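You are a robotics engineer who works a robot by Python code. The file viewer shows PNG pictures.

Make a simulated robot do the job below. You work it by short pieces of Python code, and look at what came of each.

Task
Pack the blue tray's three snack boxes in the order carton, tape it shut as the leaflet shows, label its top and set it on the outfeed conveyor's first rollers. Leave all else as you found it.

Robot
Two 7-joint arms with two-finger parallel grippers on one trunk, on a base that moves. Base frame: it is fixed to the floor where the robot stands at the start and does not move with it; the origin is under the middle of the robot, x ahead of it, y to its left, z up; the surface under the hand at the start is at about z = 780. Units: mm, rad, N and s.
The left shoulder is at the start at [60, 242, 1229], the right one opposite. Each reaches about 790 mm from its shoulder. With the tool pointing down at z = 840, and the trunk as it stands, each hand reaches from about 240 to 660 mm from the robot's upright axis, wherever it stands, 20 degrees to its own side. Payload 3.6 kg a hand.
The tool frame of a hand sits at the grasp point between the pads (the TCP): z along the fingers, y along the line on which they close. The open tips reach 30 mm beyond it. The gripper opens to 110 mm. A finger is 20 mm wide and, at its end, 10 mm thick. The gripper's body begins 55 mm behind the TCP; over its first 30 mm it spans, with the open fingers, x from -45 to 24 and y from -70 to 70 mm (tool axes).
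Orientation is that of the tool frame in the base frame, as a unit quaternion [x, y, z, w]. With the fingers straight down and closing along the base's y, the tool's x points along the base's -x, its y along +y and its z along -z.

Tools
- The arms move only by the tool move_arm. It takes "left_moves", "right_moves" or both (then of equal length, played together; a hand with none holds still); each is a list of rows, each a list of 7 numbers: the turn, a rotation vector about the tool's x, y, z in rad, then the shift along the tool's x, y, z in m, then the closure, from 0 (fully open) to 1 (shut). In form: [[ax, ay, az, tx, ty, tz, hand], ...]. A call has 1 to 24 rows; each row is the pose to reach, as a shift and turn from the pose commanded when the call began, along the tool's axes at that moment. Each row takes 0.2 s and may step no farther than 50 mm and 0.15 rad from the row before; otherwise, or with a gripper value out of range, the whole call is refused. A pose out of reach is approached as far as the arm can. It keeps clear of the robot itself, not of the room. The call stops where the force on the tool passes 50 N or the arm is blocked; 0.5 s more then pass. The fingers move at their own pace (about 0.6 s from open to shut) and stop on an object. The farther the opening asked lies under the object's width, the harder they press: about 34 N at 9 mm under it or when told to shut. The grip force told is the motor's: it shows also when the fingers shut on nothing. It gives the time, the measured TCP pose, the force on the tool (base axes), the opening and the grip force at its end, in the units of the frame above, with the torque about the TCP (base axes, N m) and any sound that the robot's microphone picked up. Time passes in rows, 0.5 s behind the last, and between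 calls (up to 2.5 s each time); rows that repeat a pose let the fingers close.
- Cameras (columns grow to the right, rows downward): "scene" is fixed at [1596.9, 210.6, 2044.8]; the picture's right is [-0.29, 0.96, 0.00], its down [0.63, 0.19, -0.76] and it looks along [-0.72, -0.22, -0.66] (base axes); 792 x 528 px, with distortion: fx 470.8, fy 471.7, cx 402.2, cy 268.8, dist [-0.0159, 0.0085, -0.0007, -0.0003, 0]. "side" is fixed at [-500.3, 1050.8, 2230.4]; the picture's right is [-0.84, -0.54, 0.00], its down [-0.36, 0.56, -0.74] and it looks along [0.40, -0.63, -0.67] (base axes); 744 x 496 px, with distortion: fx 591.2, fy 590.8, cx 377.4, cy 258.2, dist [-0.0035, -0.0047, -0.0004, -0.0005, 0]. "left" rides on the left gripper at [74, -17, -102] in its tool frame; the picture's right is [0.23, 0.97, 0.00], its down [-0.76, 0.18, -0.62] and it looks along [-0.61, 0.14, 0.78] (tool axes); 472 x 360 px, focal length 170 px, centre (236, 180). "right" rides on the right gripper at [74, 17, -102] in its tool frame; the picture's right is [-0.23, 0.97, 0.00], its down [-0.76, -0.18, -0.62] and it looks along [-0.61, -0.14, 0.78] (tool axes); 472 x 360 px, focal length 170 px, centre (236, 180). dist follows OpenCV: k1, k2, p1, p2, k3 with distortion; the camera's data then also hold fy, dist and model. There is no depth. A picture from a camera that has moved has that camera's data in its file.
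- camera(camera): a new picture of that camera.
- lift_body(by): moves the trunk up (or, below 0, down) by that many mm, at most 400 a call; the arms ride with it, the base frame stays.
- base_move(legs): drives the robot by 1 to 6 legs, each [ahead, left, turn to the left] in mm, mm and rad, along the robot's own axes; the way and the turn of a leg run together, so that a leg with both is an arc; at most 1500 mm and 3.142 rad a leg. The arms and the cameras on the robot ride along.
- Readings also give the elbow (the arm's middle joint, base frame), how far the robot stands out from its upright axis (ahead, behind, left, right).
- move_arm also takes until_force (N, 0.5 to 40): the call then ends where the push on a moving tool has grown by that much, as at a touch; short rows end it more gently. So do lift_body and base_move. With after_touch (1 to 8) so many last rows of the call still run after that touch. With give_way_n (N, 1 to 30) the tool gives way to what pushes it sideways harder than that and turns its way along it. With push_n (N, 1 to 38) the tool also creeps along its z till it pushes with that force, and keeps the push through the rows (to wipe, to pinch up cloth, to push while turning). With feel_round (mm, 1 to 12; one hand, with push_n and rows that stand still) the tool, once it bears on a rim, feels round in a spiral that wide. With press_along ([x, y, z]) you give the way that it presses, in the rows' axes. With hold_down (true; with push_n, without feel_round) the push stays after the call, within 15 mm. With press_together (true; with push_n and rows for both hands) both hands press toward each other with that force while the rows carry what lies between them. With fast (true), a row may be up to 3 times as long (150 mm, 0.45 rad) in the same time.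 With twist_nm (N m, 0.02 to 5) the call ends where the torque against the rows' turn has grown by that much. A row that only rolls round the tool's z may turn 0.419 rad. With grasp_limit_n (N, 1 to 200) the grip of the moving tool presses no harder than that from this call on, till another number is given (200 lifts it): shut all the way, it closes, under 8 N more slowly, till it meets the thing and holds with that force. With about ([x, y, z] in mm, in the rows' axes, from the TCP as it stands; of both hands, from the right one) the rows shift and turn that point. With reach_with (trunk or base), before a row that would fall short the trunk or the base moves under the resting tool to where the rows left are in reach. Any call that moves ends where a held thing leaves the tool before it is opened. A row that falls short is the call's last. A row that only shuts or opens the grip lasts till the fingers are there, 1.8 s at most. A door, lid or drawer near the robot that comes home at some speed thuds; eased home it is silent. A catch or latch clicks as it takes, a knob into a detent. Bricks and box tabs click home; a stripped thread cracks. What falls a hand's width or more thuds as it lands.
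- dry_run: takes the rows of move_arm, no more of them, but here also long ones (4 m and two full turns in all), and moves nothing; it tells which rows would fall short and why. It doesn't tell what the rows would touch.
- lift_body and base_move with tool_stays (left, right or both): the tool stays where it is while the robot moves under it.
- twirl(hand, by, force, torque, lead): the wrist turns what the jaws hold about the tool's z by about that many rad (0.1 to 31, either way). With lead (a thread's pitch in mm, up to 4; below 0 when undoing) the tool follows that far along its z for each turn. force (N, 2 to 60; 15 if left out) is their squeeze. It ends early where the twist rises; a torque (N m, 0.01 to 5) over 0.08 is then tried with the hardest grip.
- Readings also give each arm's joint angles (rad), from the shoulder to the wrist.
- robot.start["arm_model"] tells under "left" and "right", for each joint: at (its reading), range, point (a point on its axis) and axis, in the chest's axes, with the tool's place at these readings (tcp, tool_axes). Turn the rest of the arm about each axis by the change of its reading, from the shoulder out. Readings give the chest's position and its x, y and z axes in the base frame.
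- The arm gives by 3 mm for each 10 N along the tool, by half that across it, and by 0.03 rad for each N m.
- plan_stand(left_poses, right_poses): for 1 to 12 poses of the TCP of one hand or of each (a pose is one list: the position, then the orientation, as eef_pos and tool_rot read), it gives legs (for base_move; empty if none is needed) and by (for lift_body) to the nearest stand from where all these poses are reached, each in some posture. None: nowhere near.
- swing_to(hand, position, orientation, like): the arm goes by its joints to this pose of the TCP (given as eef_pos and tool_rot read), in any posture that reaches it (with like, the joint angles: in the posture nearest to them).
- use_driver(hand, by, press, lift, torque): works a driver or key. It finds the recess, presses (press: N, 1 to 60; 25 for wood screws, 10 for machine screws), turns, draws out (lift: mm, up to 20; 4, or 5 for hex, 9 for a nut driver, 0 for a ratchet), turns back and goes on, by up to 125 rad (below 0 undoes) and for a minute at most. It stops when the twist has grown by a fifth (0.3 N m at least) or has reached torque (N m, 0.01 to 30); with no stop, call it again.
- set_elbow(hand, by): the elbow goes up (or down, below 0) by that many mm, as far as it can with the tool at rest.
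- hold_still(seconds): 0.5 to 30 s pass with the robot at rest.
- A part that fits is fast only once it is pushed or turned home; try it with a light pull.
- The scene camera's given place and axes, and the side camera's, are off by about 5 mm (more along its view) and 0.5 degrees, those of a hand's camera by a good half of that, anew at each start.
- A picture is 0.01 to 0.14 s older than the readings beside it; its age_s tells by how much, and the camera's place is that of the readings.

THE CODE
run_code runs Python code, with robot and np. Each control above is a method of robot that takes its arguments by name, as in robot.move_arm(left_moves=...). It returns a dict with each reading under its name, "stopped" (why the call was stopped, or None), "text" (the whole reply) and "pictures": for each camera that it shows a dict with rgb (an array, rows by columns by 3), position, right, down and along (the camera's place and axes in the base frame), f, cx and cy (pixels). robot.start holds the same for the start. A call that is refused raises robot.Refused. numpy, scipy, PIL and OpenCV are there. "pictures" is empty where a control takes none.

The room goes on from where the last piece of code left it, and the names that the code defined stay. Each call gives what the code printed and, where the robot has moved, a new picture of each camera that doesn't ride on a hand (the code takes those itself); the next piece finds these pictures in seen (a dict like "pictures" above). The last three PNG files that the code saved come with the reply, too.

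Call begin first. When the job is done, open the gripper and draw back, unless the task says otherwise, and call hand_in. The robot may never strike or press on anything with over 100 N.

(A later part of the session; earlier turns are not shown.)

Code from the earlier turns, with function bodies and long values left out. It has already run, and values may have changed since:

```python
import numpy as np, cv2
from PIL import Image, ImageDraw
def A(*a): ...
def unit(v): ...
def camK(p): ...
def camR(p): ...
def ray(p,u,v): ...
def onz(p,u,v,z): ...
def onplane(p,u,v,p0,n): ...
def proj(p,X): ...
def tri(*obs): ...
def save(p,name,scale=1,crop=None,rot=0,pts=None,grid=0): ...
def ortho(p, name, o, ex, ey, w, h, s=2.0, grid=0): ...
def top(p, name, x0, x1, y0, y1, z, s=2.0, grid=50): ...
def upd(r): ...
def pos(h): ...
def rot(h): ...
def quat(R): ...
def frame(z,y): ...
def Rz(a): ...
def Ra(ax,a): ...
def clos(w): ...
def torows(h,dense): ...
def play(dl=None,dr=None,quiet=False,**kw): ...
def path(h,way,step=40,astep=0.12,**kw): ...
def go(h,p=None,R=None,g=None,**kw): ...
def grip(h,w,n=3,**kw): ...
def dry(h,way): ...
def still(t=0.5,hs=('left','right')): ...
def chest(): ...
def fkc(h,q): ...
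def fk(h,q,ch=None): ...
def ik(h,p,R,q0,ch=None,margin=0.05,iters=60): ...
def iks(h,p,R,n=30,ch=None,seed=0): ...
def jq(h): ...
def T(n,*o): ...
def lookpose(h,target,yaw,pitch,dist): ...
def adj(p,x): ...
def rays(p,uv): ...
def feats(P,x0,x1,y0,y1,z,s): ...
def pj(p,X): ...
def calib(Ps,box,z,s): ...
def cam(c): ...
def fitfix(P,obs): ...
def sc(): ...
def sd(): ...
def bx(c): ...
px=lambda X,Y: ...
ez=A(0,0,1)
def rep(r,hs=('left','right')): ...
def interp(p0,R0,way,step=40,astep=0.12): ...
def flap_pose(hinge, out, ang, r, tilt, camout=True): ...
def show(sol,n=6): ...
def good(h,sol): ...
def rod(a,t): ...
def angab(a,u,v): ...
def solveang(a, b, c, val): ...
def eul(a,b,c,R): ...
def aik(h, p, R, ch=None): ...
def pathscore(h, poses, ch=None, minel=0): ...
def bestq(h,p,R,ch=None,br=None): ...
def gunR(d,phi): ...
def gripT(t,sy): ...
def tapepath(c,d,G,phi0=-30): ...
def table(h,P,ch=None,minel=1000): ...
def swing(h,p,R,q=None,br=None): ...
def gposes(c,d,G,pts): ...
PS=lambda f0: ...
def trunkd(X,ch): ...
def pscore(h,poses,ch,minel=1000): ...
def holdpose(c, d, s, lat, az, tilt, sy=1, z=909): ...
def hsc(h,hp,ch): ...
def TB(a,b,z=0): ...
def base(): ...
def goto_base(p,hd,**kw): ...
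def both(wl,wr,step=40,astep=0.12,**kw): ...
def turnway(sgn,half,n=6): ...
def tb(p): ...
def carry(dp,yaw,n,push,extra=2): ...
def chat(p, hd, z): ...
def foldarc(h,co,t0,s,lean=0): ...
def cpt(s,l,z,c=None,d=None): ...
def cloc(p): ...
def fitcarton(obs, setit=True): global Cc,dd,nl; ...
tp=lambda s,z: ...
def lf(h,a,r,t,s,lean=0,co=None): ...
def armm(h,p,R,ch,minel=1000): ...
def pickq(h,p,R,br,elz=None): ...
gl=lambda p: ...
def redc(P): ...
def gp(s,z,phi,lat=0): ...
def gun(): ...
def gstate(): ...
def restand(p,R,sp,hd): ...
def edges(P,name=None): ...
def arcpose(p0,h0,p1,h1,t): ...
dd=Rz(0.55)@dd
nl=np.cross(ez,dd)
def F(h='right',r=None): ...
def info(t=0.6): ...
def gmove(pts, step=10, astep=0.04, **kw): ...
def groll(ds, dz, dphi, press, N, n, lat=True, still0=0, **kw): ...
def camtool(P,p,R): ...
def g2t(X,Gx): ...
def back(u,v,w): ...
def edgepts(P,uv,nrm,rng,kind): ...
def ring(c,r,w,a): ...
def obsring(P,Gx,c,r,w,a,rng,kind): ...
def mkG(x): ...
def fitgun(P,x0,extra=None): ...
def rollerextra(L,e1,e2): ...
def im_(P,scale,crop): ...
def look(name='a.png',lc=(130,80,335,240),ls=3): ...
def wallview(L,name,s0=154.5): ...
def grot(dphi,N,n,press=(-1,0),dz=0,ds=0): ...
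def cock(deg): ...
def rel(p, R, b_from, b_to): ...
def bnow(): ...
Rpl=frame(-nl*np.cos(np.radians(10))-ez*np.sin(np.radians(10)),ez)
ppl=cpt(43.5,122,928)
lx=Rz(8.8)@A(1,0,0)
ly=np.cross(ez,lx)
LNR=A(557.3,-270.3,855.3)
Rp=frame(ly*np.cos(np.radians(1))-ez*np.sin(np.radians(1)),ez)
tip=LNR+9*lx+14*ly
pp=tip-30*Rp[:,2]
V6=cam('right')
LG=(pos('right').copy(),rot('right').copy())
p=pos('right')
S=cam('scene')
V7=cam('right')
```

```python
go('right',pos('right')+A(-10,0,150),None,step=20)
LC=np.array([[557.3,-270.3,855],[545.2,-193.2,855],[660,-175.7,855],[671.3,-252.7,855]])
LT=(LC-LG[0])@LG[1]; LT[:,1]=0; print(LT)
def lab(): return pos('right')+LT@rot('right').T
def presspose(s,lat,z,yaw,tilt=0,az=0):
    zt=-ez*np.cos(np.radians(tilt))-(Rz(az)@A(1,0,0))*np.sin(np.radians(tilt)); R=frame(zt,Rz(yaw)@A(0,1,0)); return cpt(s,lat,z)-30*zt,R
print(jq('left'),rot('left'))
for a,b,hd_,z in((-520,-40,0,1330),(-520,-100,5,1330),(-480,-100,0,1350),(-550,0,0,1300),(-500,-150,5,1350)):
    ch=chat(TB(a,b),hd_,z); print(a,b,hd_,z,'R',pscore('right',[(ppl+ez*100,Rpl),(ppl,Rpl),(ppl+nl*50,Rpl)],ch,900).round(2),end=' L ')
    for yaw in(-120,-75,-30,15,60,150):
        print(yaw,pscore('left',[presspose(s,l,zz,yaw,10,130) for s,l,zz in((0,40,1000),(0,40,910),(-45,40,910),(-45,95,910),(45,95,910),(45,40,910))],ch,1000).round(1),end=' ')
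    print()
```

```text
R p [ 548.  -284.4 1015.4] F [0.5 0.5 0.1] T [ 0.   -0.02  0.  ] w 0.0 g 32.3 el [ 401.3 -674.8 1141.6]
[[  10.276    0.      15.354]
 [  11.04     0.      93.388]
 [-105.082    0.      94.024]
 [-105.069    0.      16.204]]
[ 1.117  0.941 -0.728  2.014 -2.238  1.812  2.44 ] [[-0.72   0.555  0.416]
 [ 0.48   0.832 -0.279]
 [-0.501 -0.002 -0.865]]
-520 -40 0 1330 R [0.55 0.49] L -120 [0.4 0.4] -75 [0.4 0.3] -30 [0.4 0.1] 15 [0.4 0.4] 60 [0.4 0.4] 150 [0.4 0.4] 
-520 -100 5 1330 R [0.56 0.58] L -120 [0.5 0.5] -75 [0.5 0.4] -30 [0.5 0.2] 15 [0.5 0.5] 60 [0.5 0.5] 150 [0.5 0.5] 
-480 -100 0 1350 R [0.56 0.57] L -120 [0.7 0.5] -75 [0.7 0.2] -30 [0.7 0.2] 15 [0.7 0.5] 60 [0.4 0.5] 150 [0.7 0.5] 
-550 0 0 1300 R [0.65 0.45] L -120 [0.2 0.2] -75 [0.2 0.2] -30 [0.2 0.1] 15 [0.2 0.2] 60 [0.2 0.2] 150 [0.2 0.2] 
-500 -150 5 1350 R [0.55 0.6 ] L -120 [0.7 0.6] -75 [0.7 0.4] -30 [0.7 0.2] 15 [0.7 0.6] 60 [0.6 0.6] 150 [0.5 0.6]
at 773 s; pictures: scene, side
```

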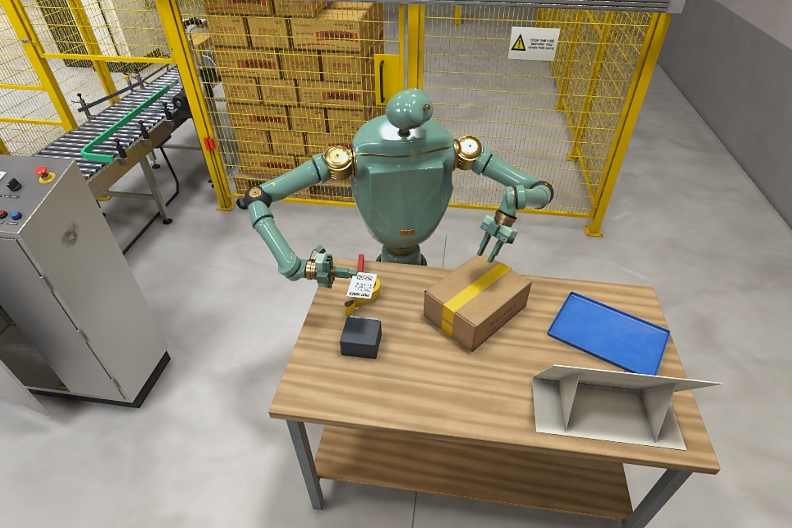

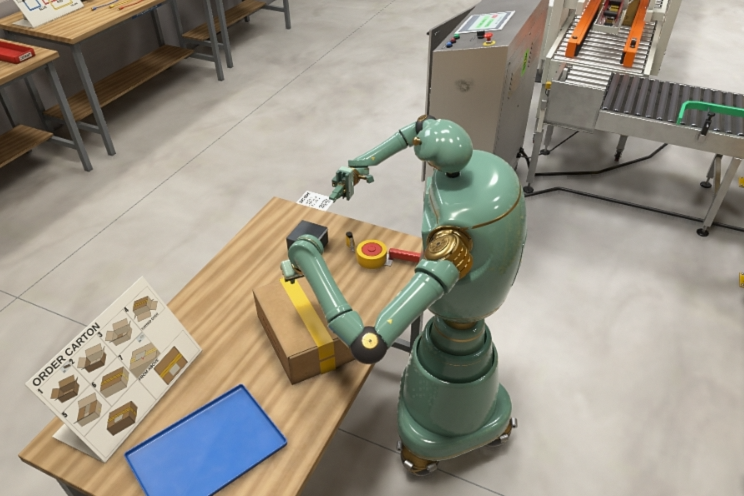

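```python
r=upd(robot.lift_body(by=135)); rep(r)
goto_base(TB(-510,-110)[:2],5)
print(chest()[0])
pL,RL=presspose(0,0,1010,-120,10,130)
dry('left',[(pL+ez*60,RL,None),(pL,RL,None)])
path('left',[(pL+ez*60,RL,0.),(pL,RL,None)])
print(jq('left'))
L=cam('left')
def topview(P,name,s0=-190,s1=190,l0=-140,l1=150,z=910,sc=3.):
    # columns: -s to the right ; rows: lat downward
    im=Image.fromarray(ortho(P,None,cpt(s1,l0,z),-dd,nl,s1-s0,l1-l0,sc)); d=ImageDraw.Draw(im)
    for s in range(-180,181,20):
        if s0<s<s1:
            d.text(((s1-s)*sc-8,2),str(s),fill=(0,0,255))
            for l in range(-140,141,20):
                X=(s1-s)*sc;Y=(l-l0)*sc; d.ellipse([X-1,Y-1,X+1,Y+1],fill=(0,0,255))
    for l in range(-140,141,20): d.text((2,(l-l0)*sc-5),str(l),fill=(0,0,255))
    im.save(name)
topview(L,'t.png'); topview(cam('scene'),'t2.png')
```

```text
L p [ 360.7  139.  1198. ] F [ 0.9  0.4 -0.1] T [0.02 0.   0.01] w 35.7 g 0.1 el [  24.   264.3 1251.4]
R p [ 548.1 -286.3 1149.7] F [-0.5 -0.1 -0.2] T [ 0.02  0.01 -0.01] w 0.0 g 32.2 el [ 385.2 -665.5 1260. ]
L p [ 329.1  231.6 1200.9] F [-0.2  0.5  0.3] T [ 0.01 -0.01  0.01] w 35.7 g 0.1 el [  60.2  466.  1251.9]
R p [ 351.4 -233.  1150. ] F [ 0.2  0.6 -0.3] T [ 0.   -0.02  0.03] w 0.0 g 31.7 el [  62.6 -528.1 1258.5]
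  base [-133.1    -24.2      0.085] aim [-137.139  -20.175] 0.08726646259971647
[-116.4  -20.1 1337.4]
dry: every row is in reach
L p [ 365.1  131.3 1037.6] F [-0.1 -0.3 -0.2] T [ 0.01 -0.02  0.03] w 110.1 g 0.1 el [ 143.8  368.  1235. ]
[ 1.236  0.492 -1.365  1.511 -2.414  1.667  1.45 ]
at 784 s; pictures: scene, side, t.png, t2.png
```

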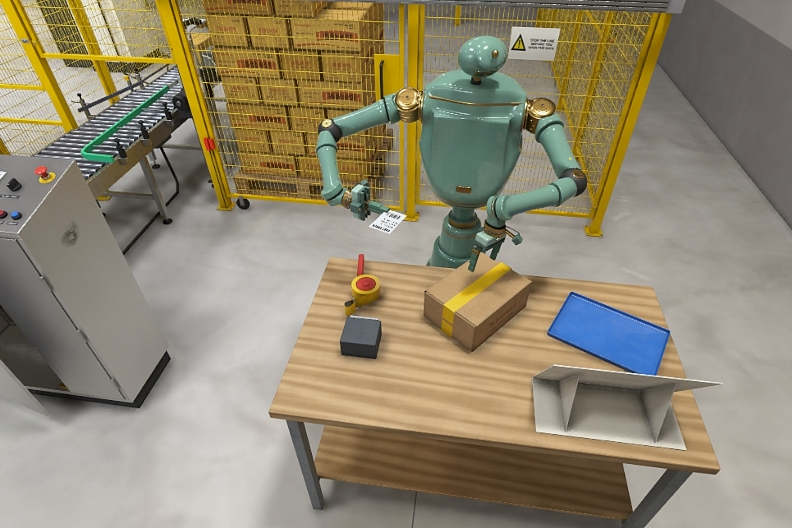

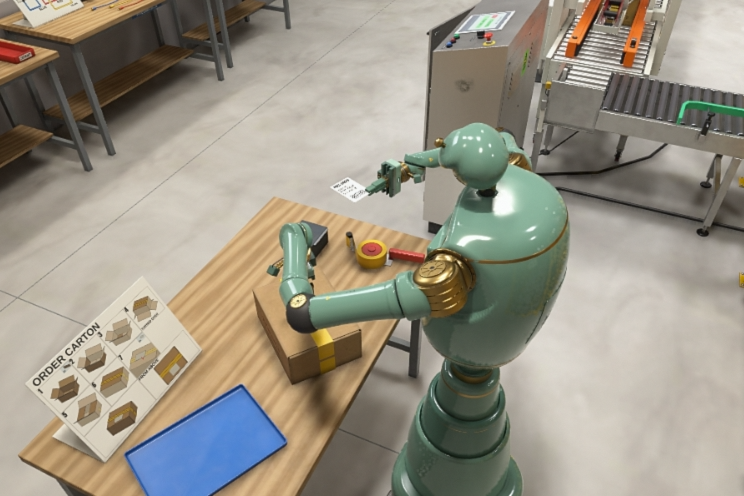

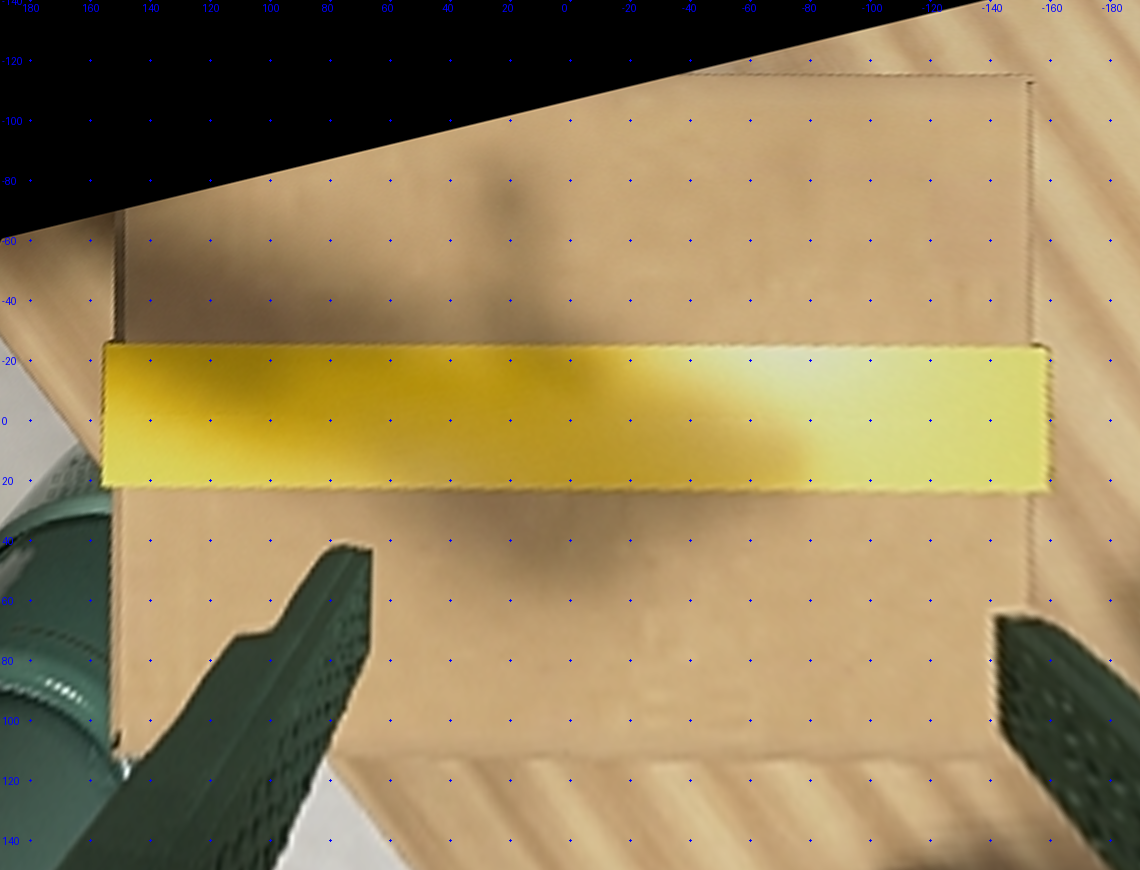

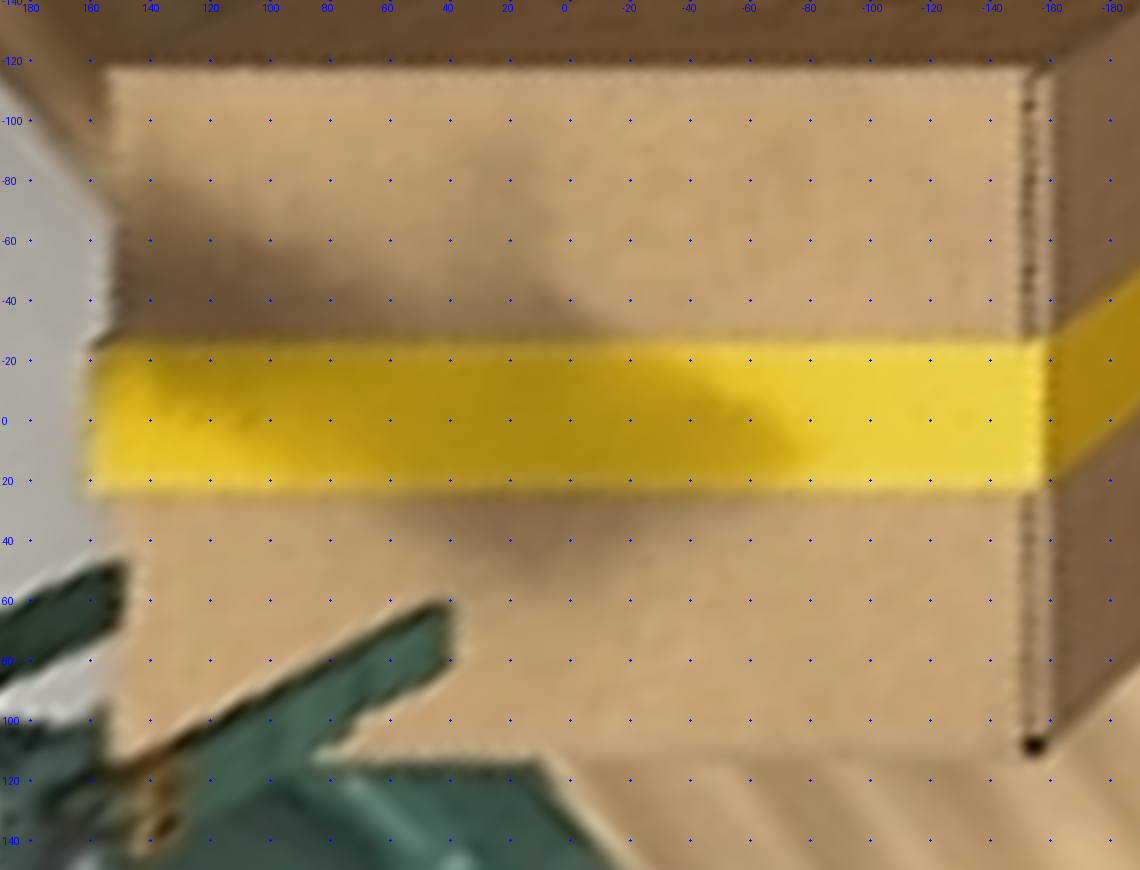

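```python
al=np.radians(12); Rpl=frame(-nl*np.cos(al)-ez*np.sin(al),ez)
ppl=cpt(-1.5,26.5,911)-Rpl@A(-47.2,0,93.7); print(cloc(ppl))
pL,RL=presspose(-1.5,0,1000,-119.75,12,60.25); print(RL[:,1],dd)
go('left',pL,RL)
dry('right',[(ppl+nl*120+ez*110,Rpl,None),(ppl+nl*60+ez*30,Rpl,None),(ppl+ez*25,Rpl,None),(ppl,Rpl,None)])
r=path('right',[(ppl+nl*120+ez*110,Rpl,None),(ppl+nl*60+ez*30,Rpl,None),(ppl+ez*25,Rpl,None)],step=25,astep=0.08)
print(jq('right')); print([cloc(c).round(1) for c in lab()])
L=cam('left'); save(L,'l.png',4,(80,20,400,240),pts=lab())
S=cam('scene'); save(S,'s.png',8,(410,220,540,360),pts=lab())
```

```text
[ 45.7   118.152 930.481]
[ 0.868 -0.496  0.   ] [-0.868  0.496  0.   ]
L p [ 371.6  131.4 1028.9] F [-0.3 -0.3 -0.1] T [-0.05 -0.01  0.02] w 110.1 g 0.1 el [ 157.   335.4 1240.4]
dry: every row is in reach
R p [270.5  49.3 954.3] F [-0.8 -0.3 -0.6] T [0.   0.04 0.01] w 0.0 g 32.1 el [  18.6 -350.5 1050.1]
[ 0.29   0.384 -0.986  1.644 -2.431  0.131 -1.941]
[array([ 55.8, 101.5, 951.1]), array([ 56.4,  25.2, 934.6]), array([-59.7,  24.7, 934.6]), array([-59.6, 100.8, 951. ])]
at 791 s; pictures: scene, side, l.png, s.png
```

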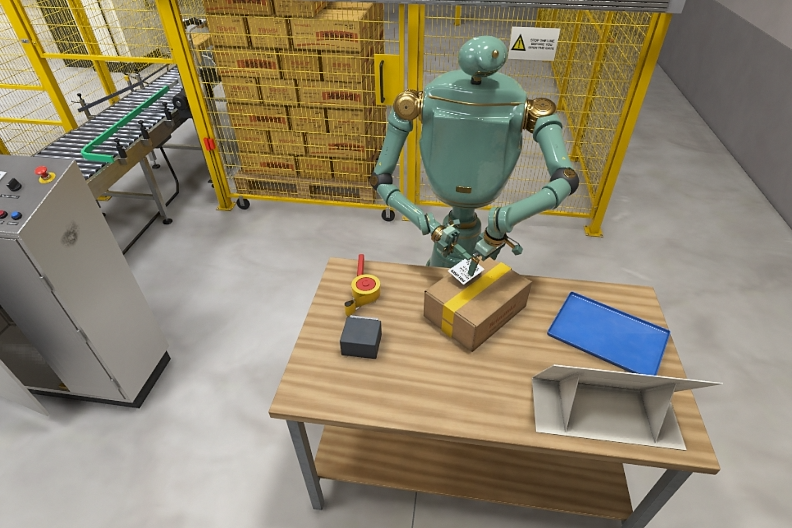

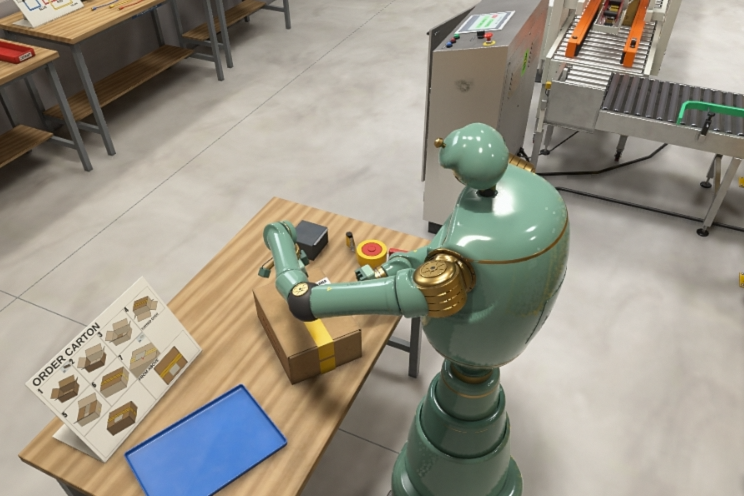

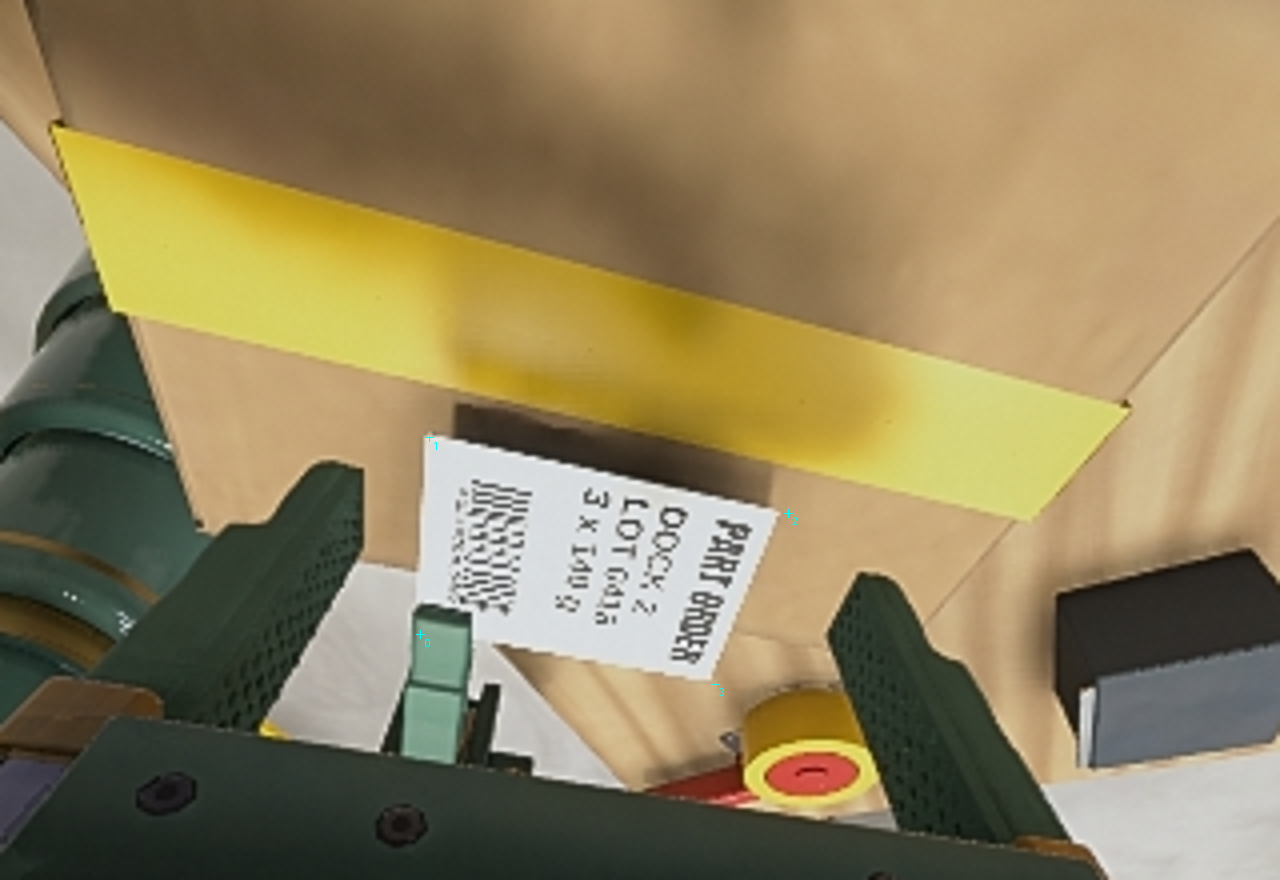

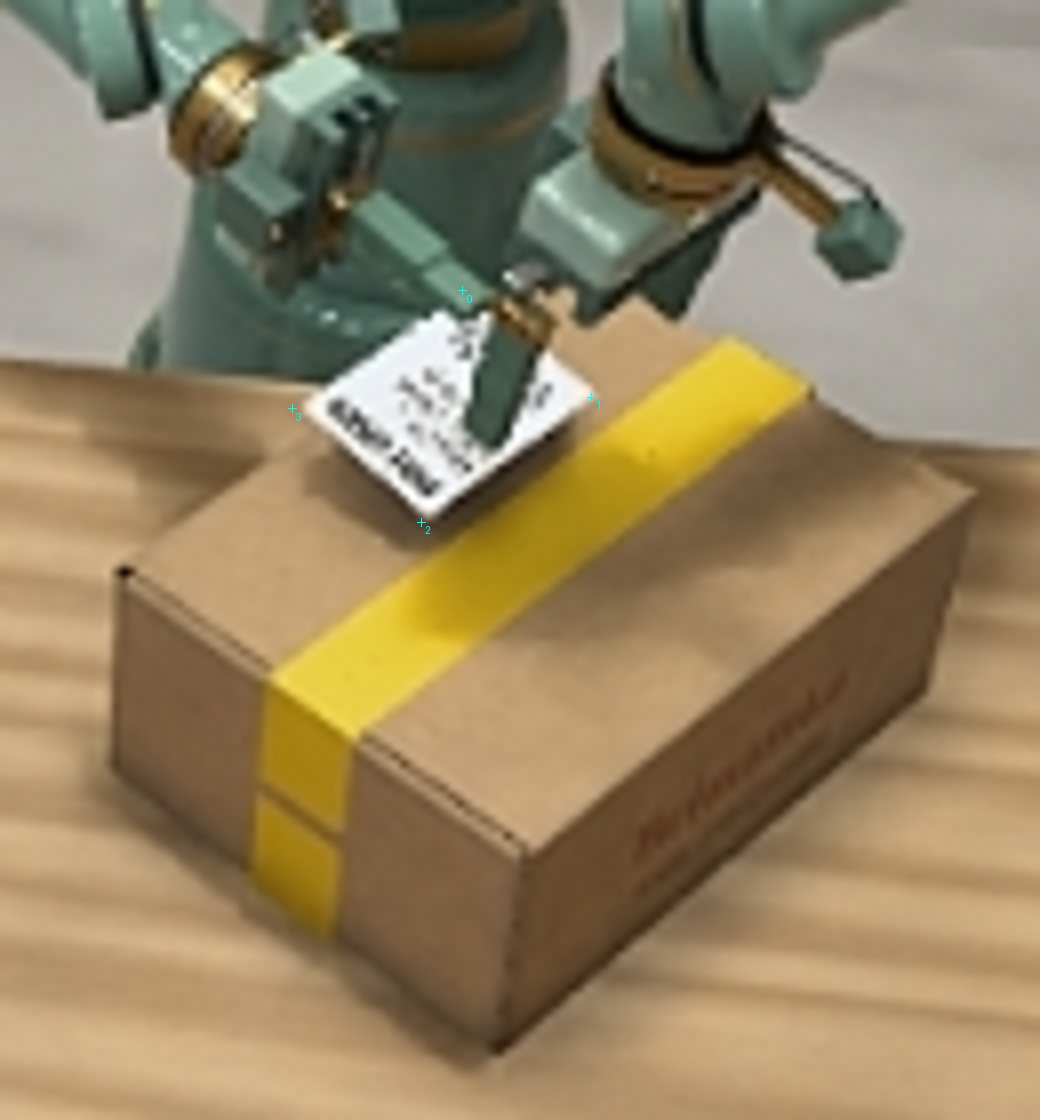

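```python
go('right',ppl+ez*4+nl*0.5,Rpl,step=4,until_force=4)
print([cloc(c).round(1) for c in lab()])
pL,RL=presspose(-1.5,25,960,-119.75,12,60.25)
go('left',pL,RL,step=15)
L=cam('left'); save(L,'l.png',4,(80,20,400,240),pts=lab()); topview(L,'t.png',-90,90,0,130,z=914,sc=6)
Rr=cam('right'); save(Rr,'r.png',5,(140,40,340,220))
```

```text
R p [268.7  47.9 934.5] F [ 0.4 -0.3 -0.5] T [0.   0.   0.02] w 0.0 g 31.6 el [  20.2 -345.8 1053.2]
[array([ 56.6, 103.6, 931.3]), array([ 57.3,  27.3, 914.8]), array([-58.8,  26.9, 914.8]), array([-58.7, 102.9, 931.2])]
L p [359.6 112.5 990.5] F [ 0.7 -0.3  0.1] T [-0.02  0.01 -0.02] w 110.1 g 0.1 el [ 156.   324.3 1218.4]
at 797 s; pictures: scene, side, l.png, t.png, r.png
```

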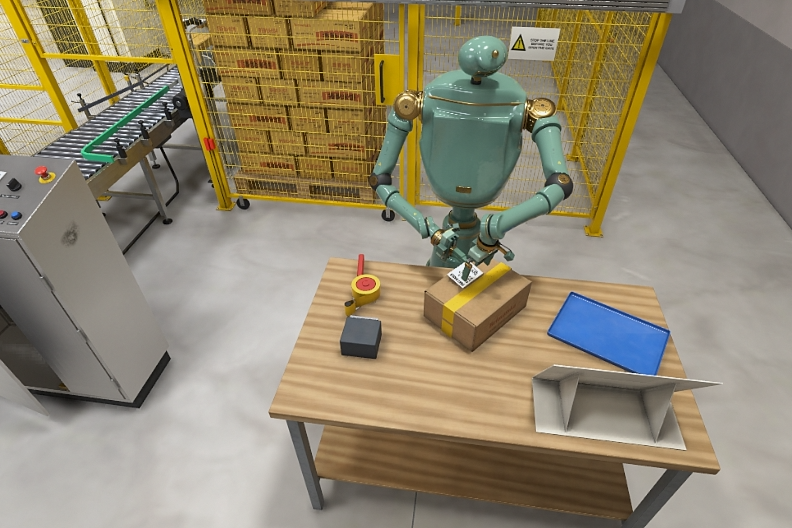

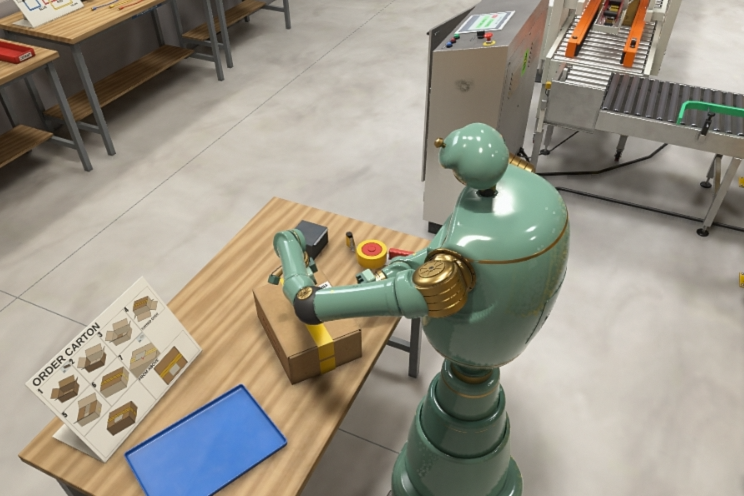

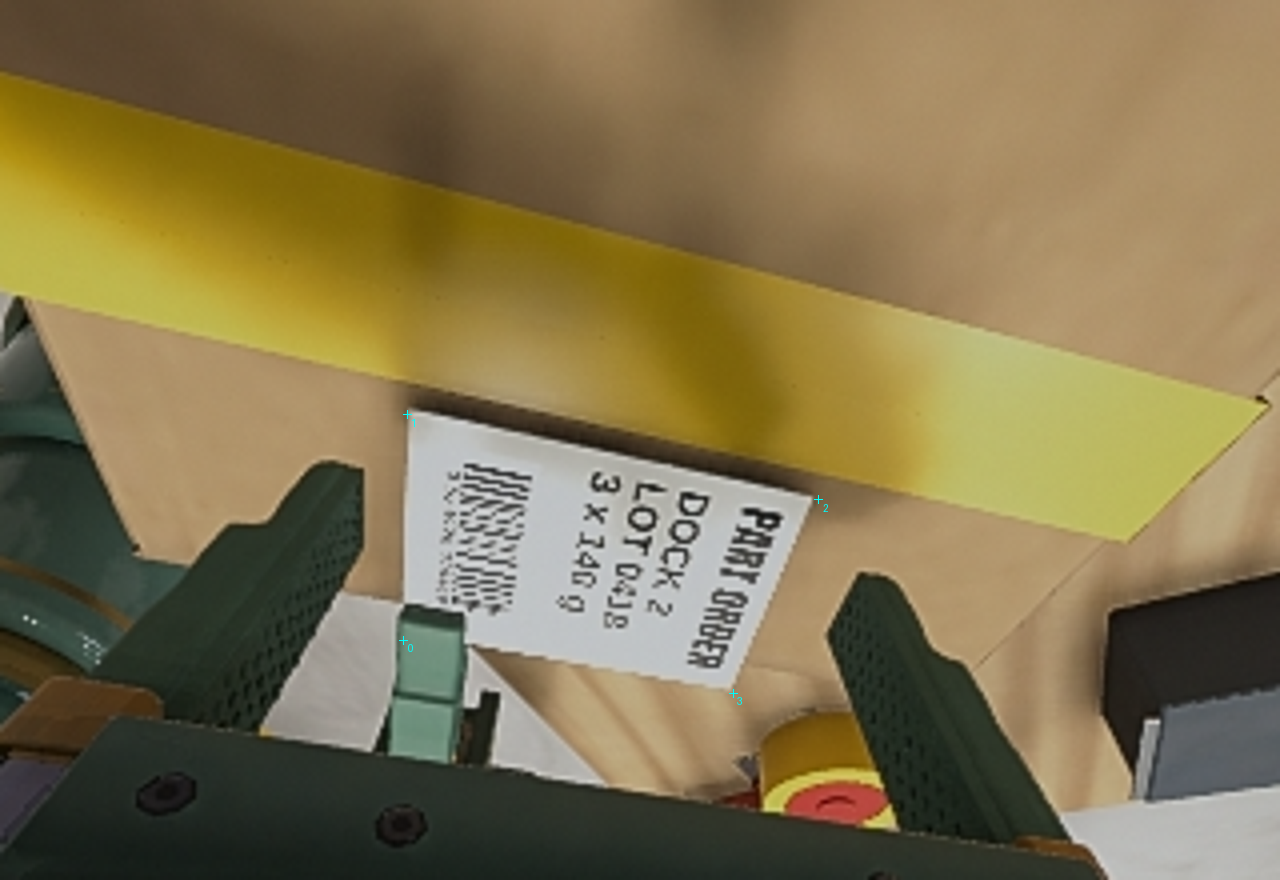

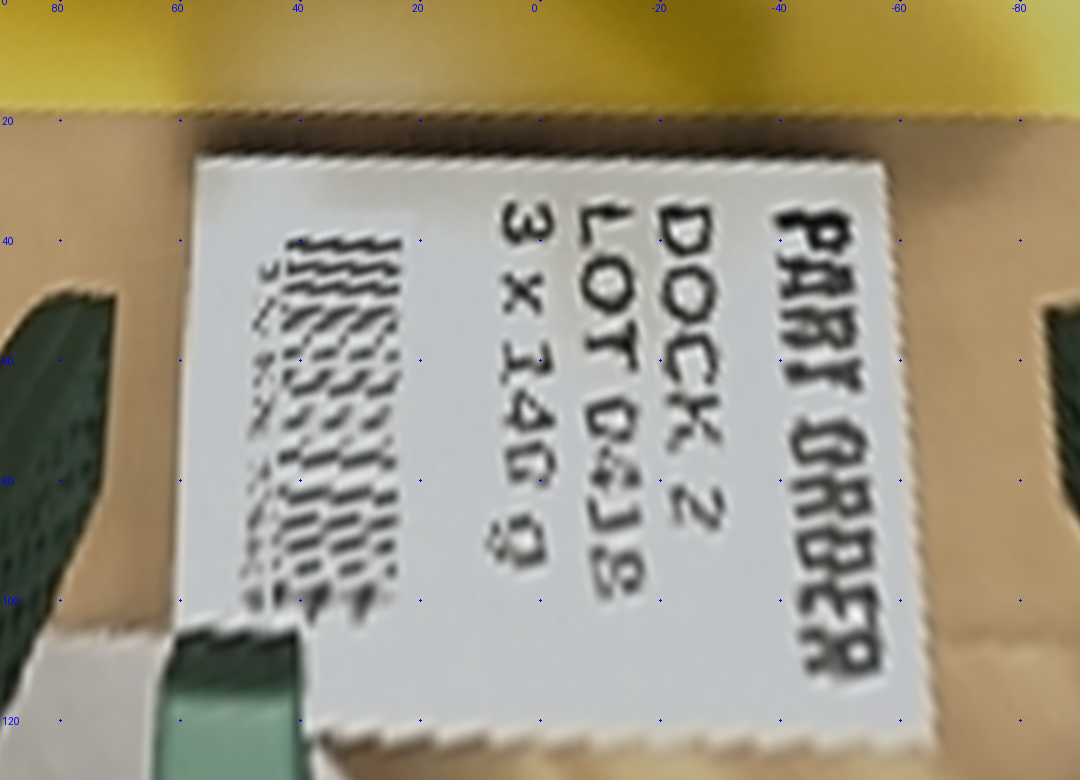

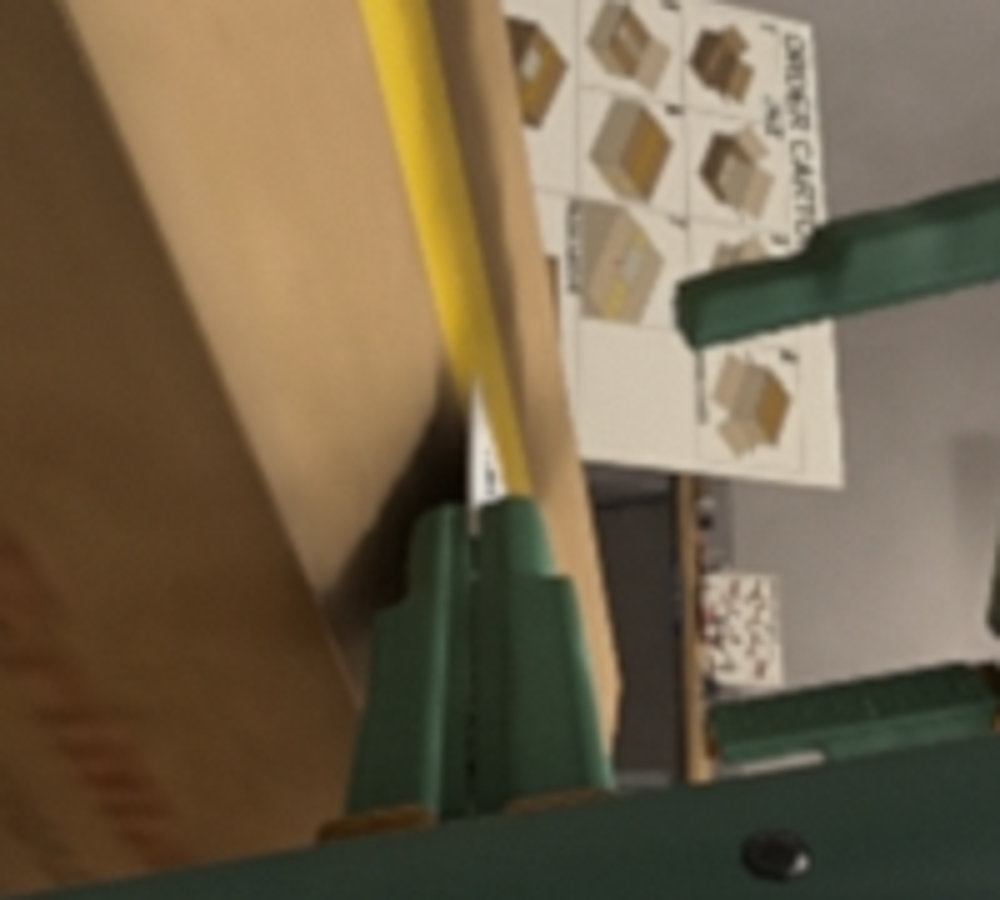

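```python
go('right',ppl-ez*1+nl*0.3,Rpl,step=1.5,until_force=3)
still(0.5,'right')
print([cloc(c).round(1) for c in lab()])
pL,RL=presspose(-1.5,42,925,-119.75,12,60.25)
go('left',pL,RL,clos(50),step=10)
L=cam('left'); save(L,'l.png',4,(80,20,400,240),pts=lab())
Rr=cam('right'); save(Rr,'r.png',6,(160,60,320,200))
```

```text
R p [271.1  46.6 931.7] F [ 0.2  0.5 -0.3] T [-0.01 -0.03  0.02] w 0.0 g 31.7 el [  30.1 -347.5 1056.1]
R p [271.5  46.7 931.2] F [-0.2  0.1  0.1] T [ 0.01 -0.01  0.  ] w 0.0 g 31.4 el [  26.1 -348.1 1055.2]
[array([ 53.6, 103.3, 928. ]), array([ 54.3,  27. , 911.5]), array([-61.9,  26.5, 911.5]), array([-61.7, 102.6, 927.9])]
L p [351.4  95.5 954.8] F [-0.6  0.2  0.2] T [-0.02  0.01  0.01] w 69.3 g 0.9 el [ 150.5  309.5 1197.8]
at 803 s; pictures: scene, side, l.png, r.png
```

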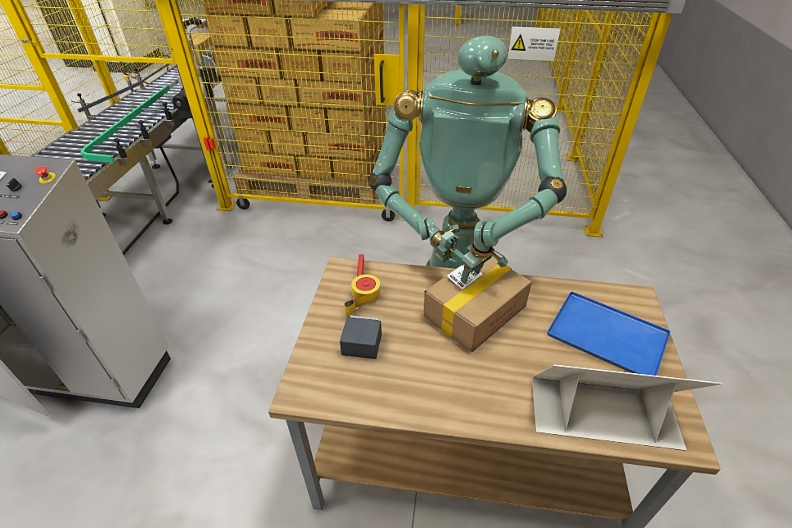

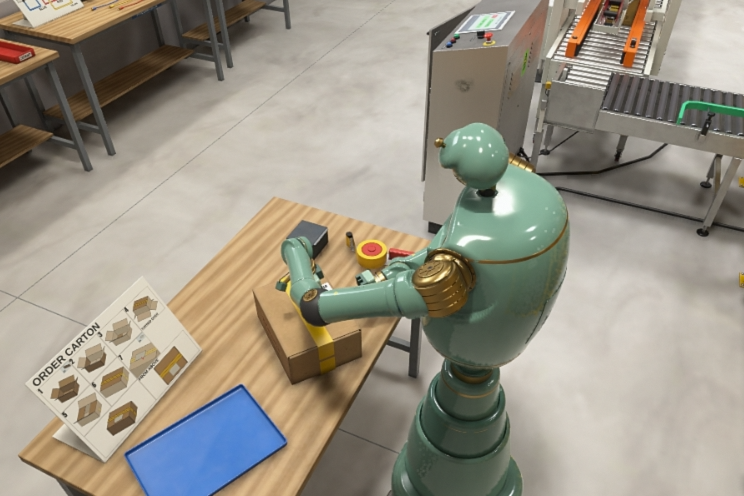

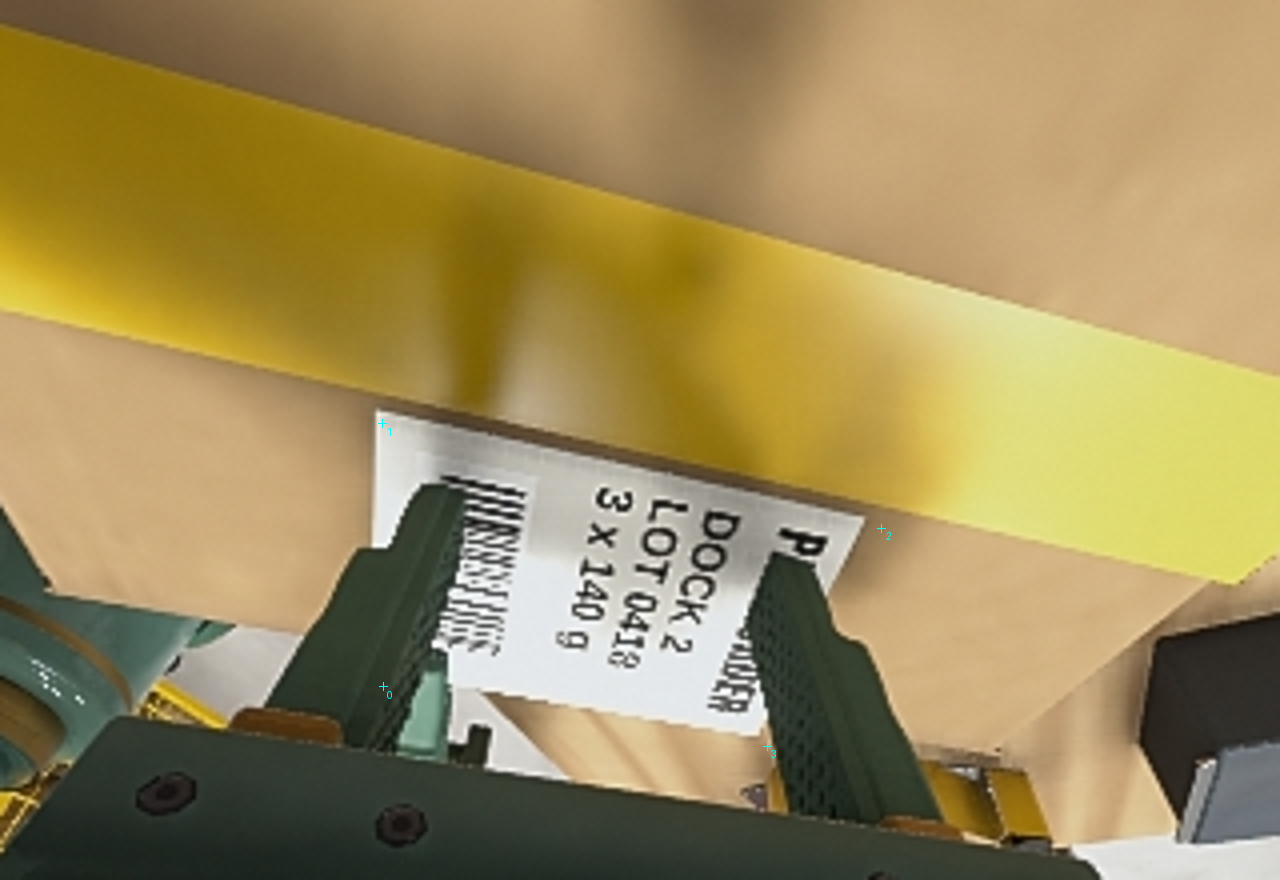

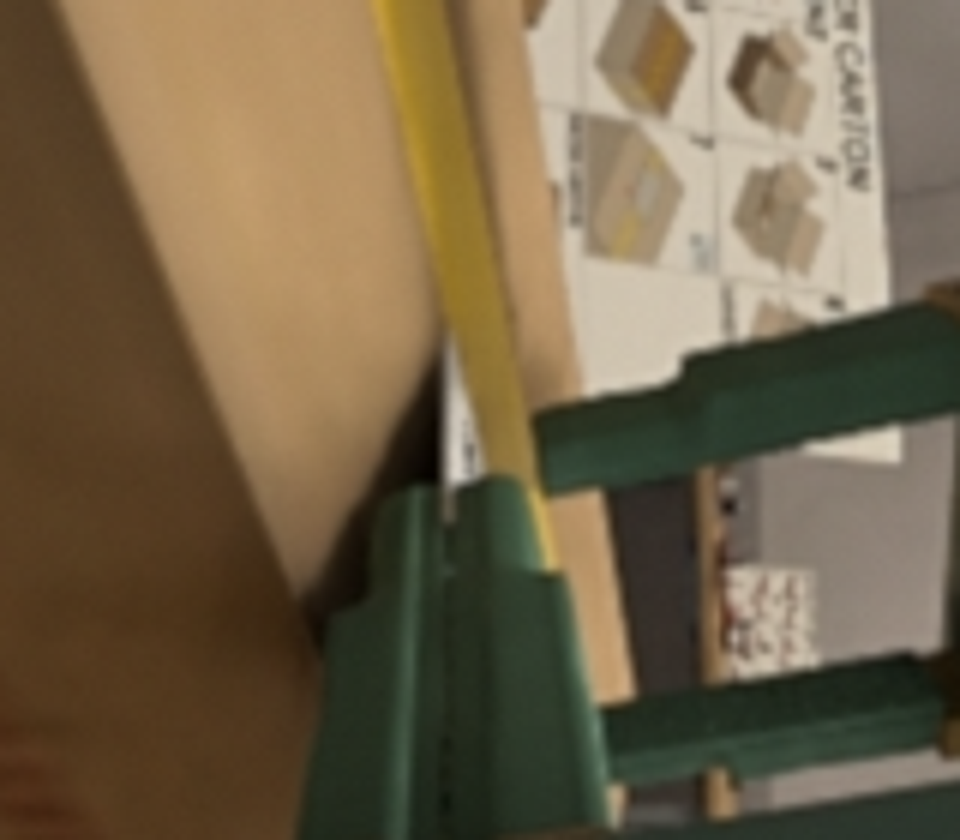

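```python
pL,RL=presspose(-1.5,40,910,-119.75,12,60.25)
go('left',pL,RL,step=2,until_force=2.5)
print(cloc(pos('left')+30*rot('left')[:,2]))
r=path('left',[(None,None,None)]*4,push_n=4,hold_down=True,press_along=[float(x) for x in rot('left').T@-ez])
still(0.6); print(cloc(pos('left')+30*rot('left')[:,2]))
Rr=cam('right'); save(Rr,'r.png',6,(160,60,320,200))
L=cam('left'); save(L,'l.png',4,(80,20,400,240))
```

```text
L p [353.7  98.  942.9] F [0.8 0.6 2. ] T [ 0.04  0.04 -0.02] w 50.4 g 0.1 el [ 148.1  304.7 1192.3]
  > stopped in row 8 (left hand): the force on the tool changed by as much as was asked; the commanded pose now lies on the row's line, as far along as the tool got
[ -2.612  39.267 913.572]
L p [353.5  97.9 942.8] F [1.3 1.  4.5] T [0.05 0.01 0.  ] w 50.4 g 0.0 el [ 148.1  304.7 1192.3]
L p [353.4  97.9 942.8] F [1.5 1.1 3.5] T [ 0.05  0.02 -0.03] w 50.4 g 0.0 el [ 148.1  304.7 1192.3]
R p [270.5  47.3 928.9] F [-0.6 -0.5 -1. ] T [0.01 0.   0.02] w 0.0 g 32.0 el [  26.1 -348.1 1055.2]
[ -2.401  39.502 913.472]
at 810 s; pictures: scene, side, r.png, l.png
```

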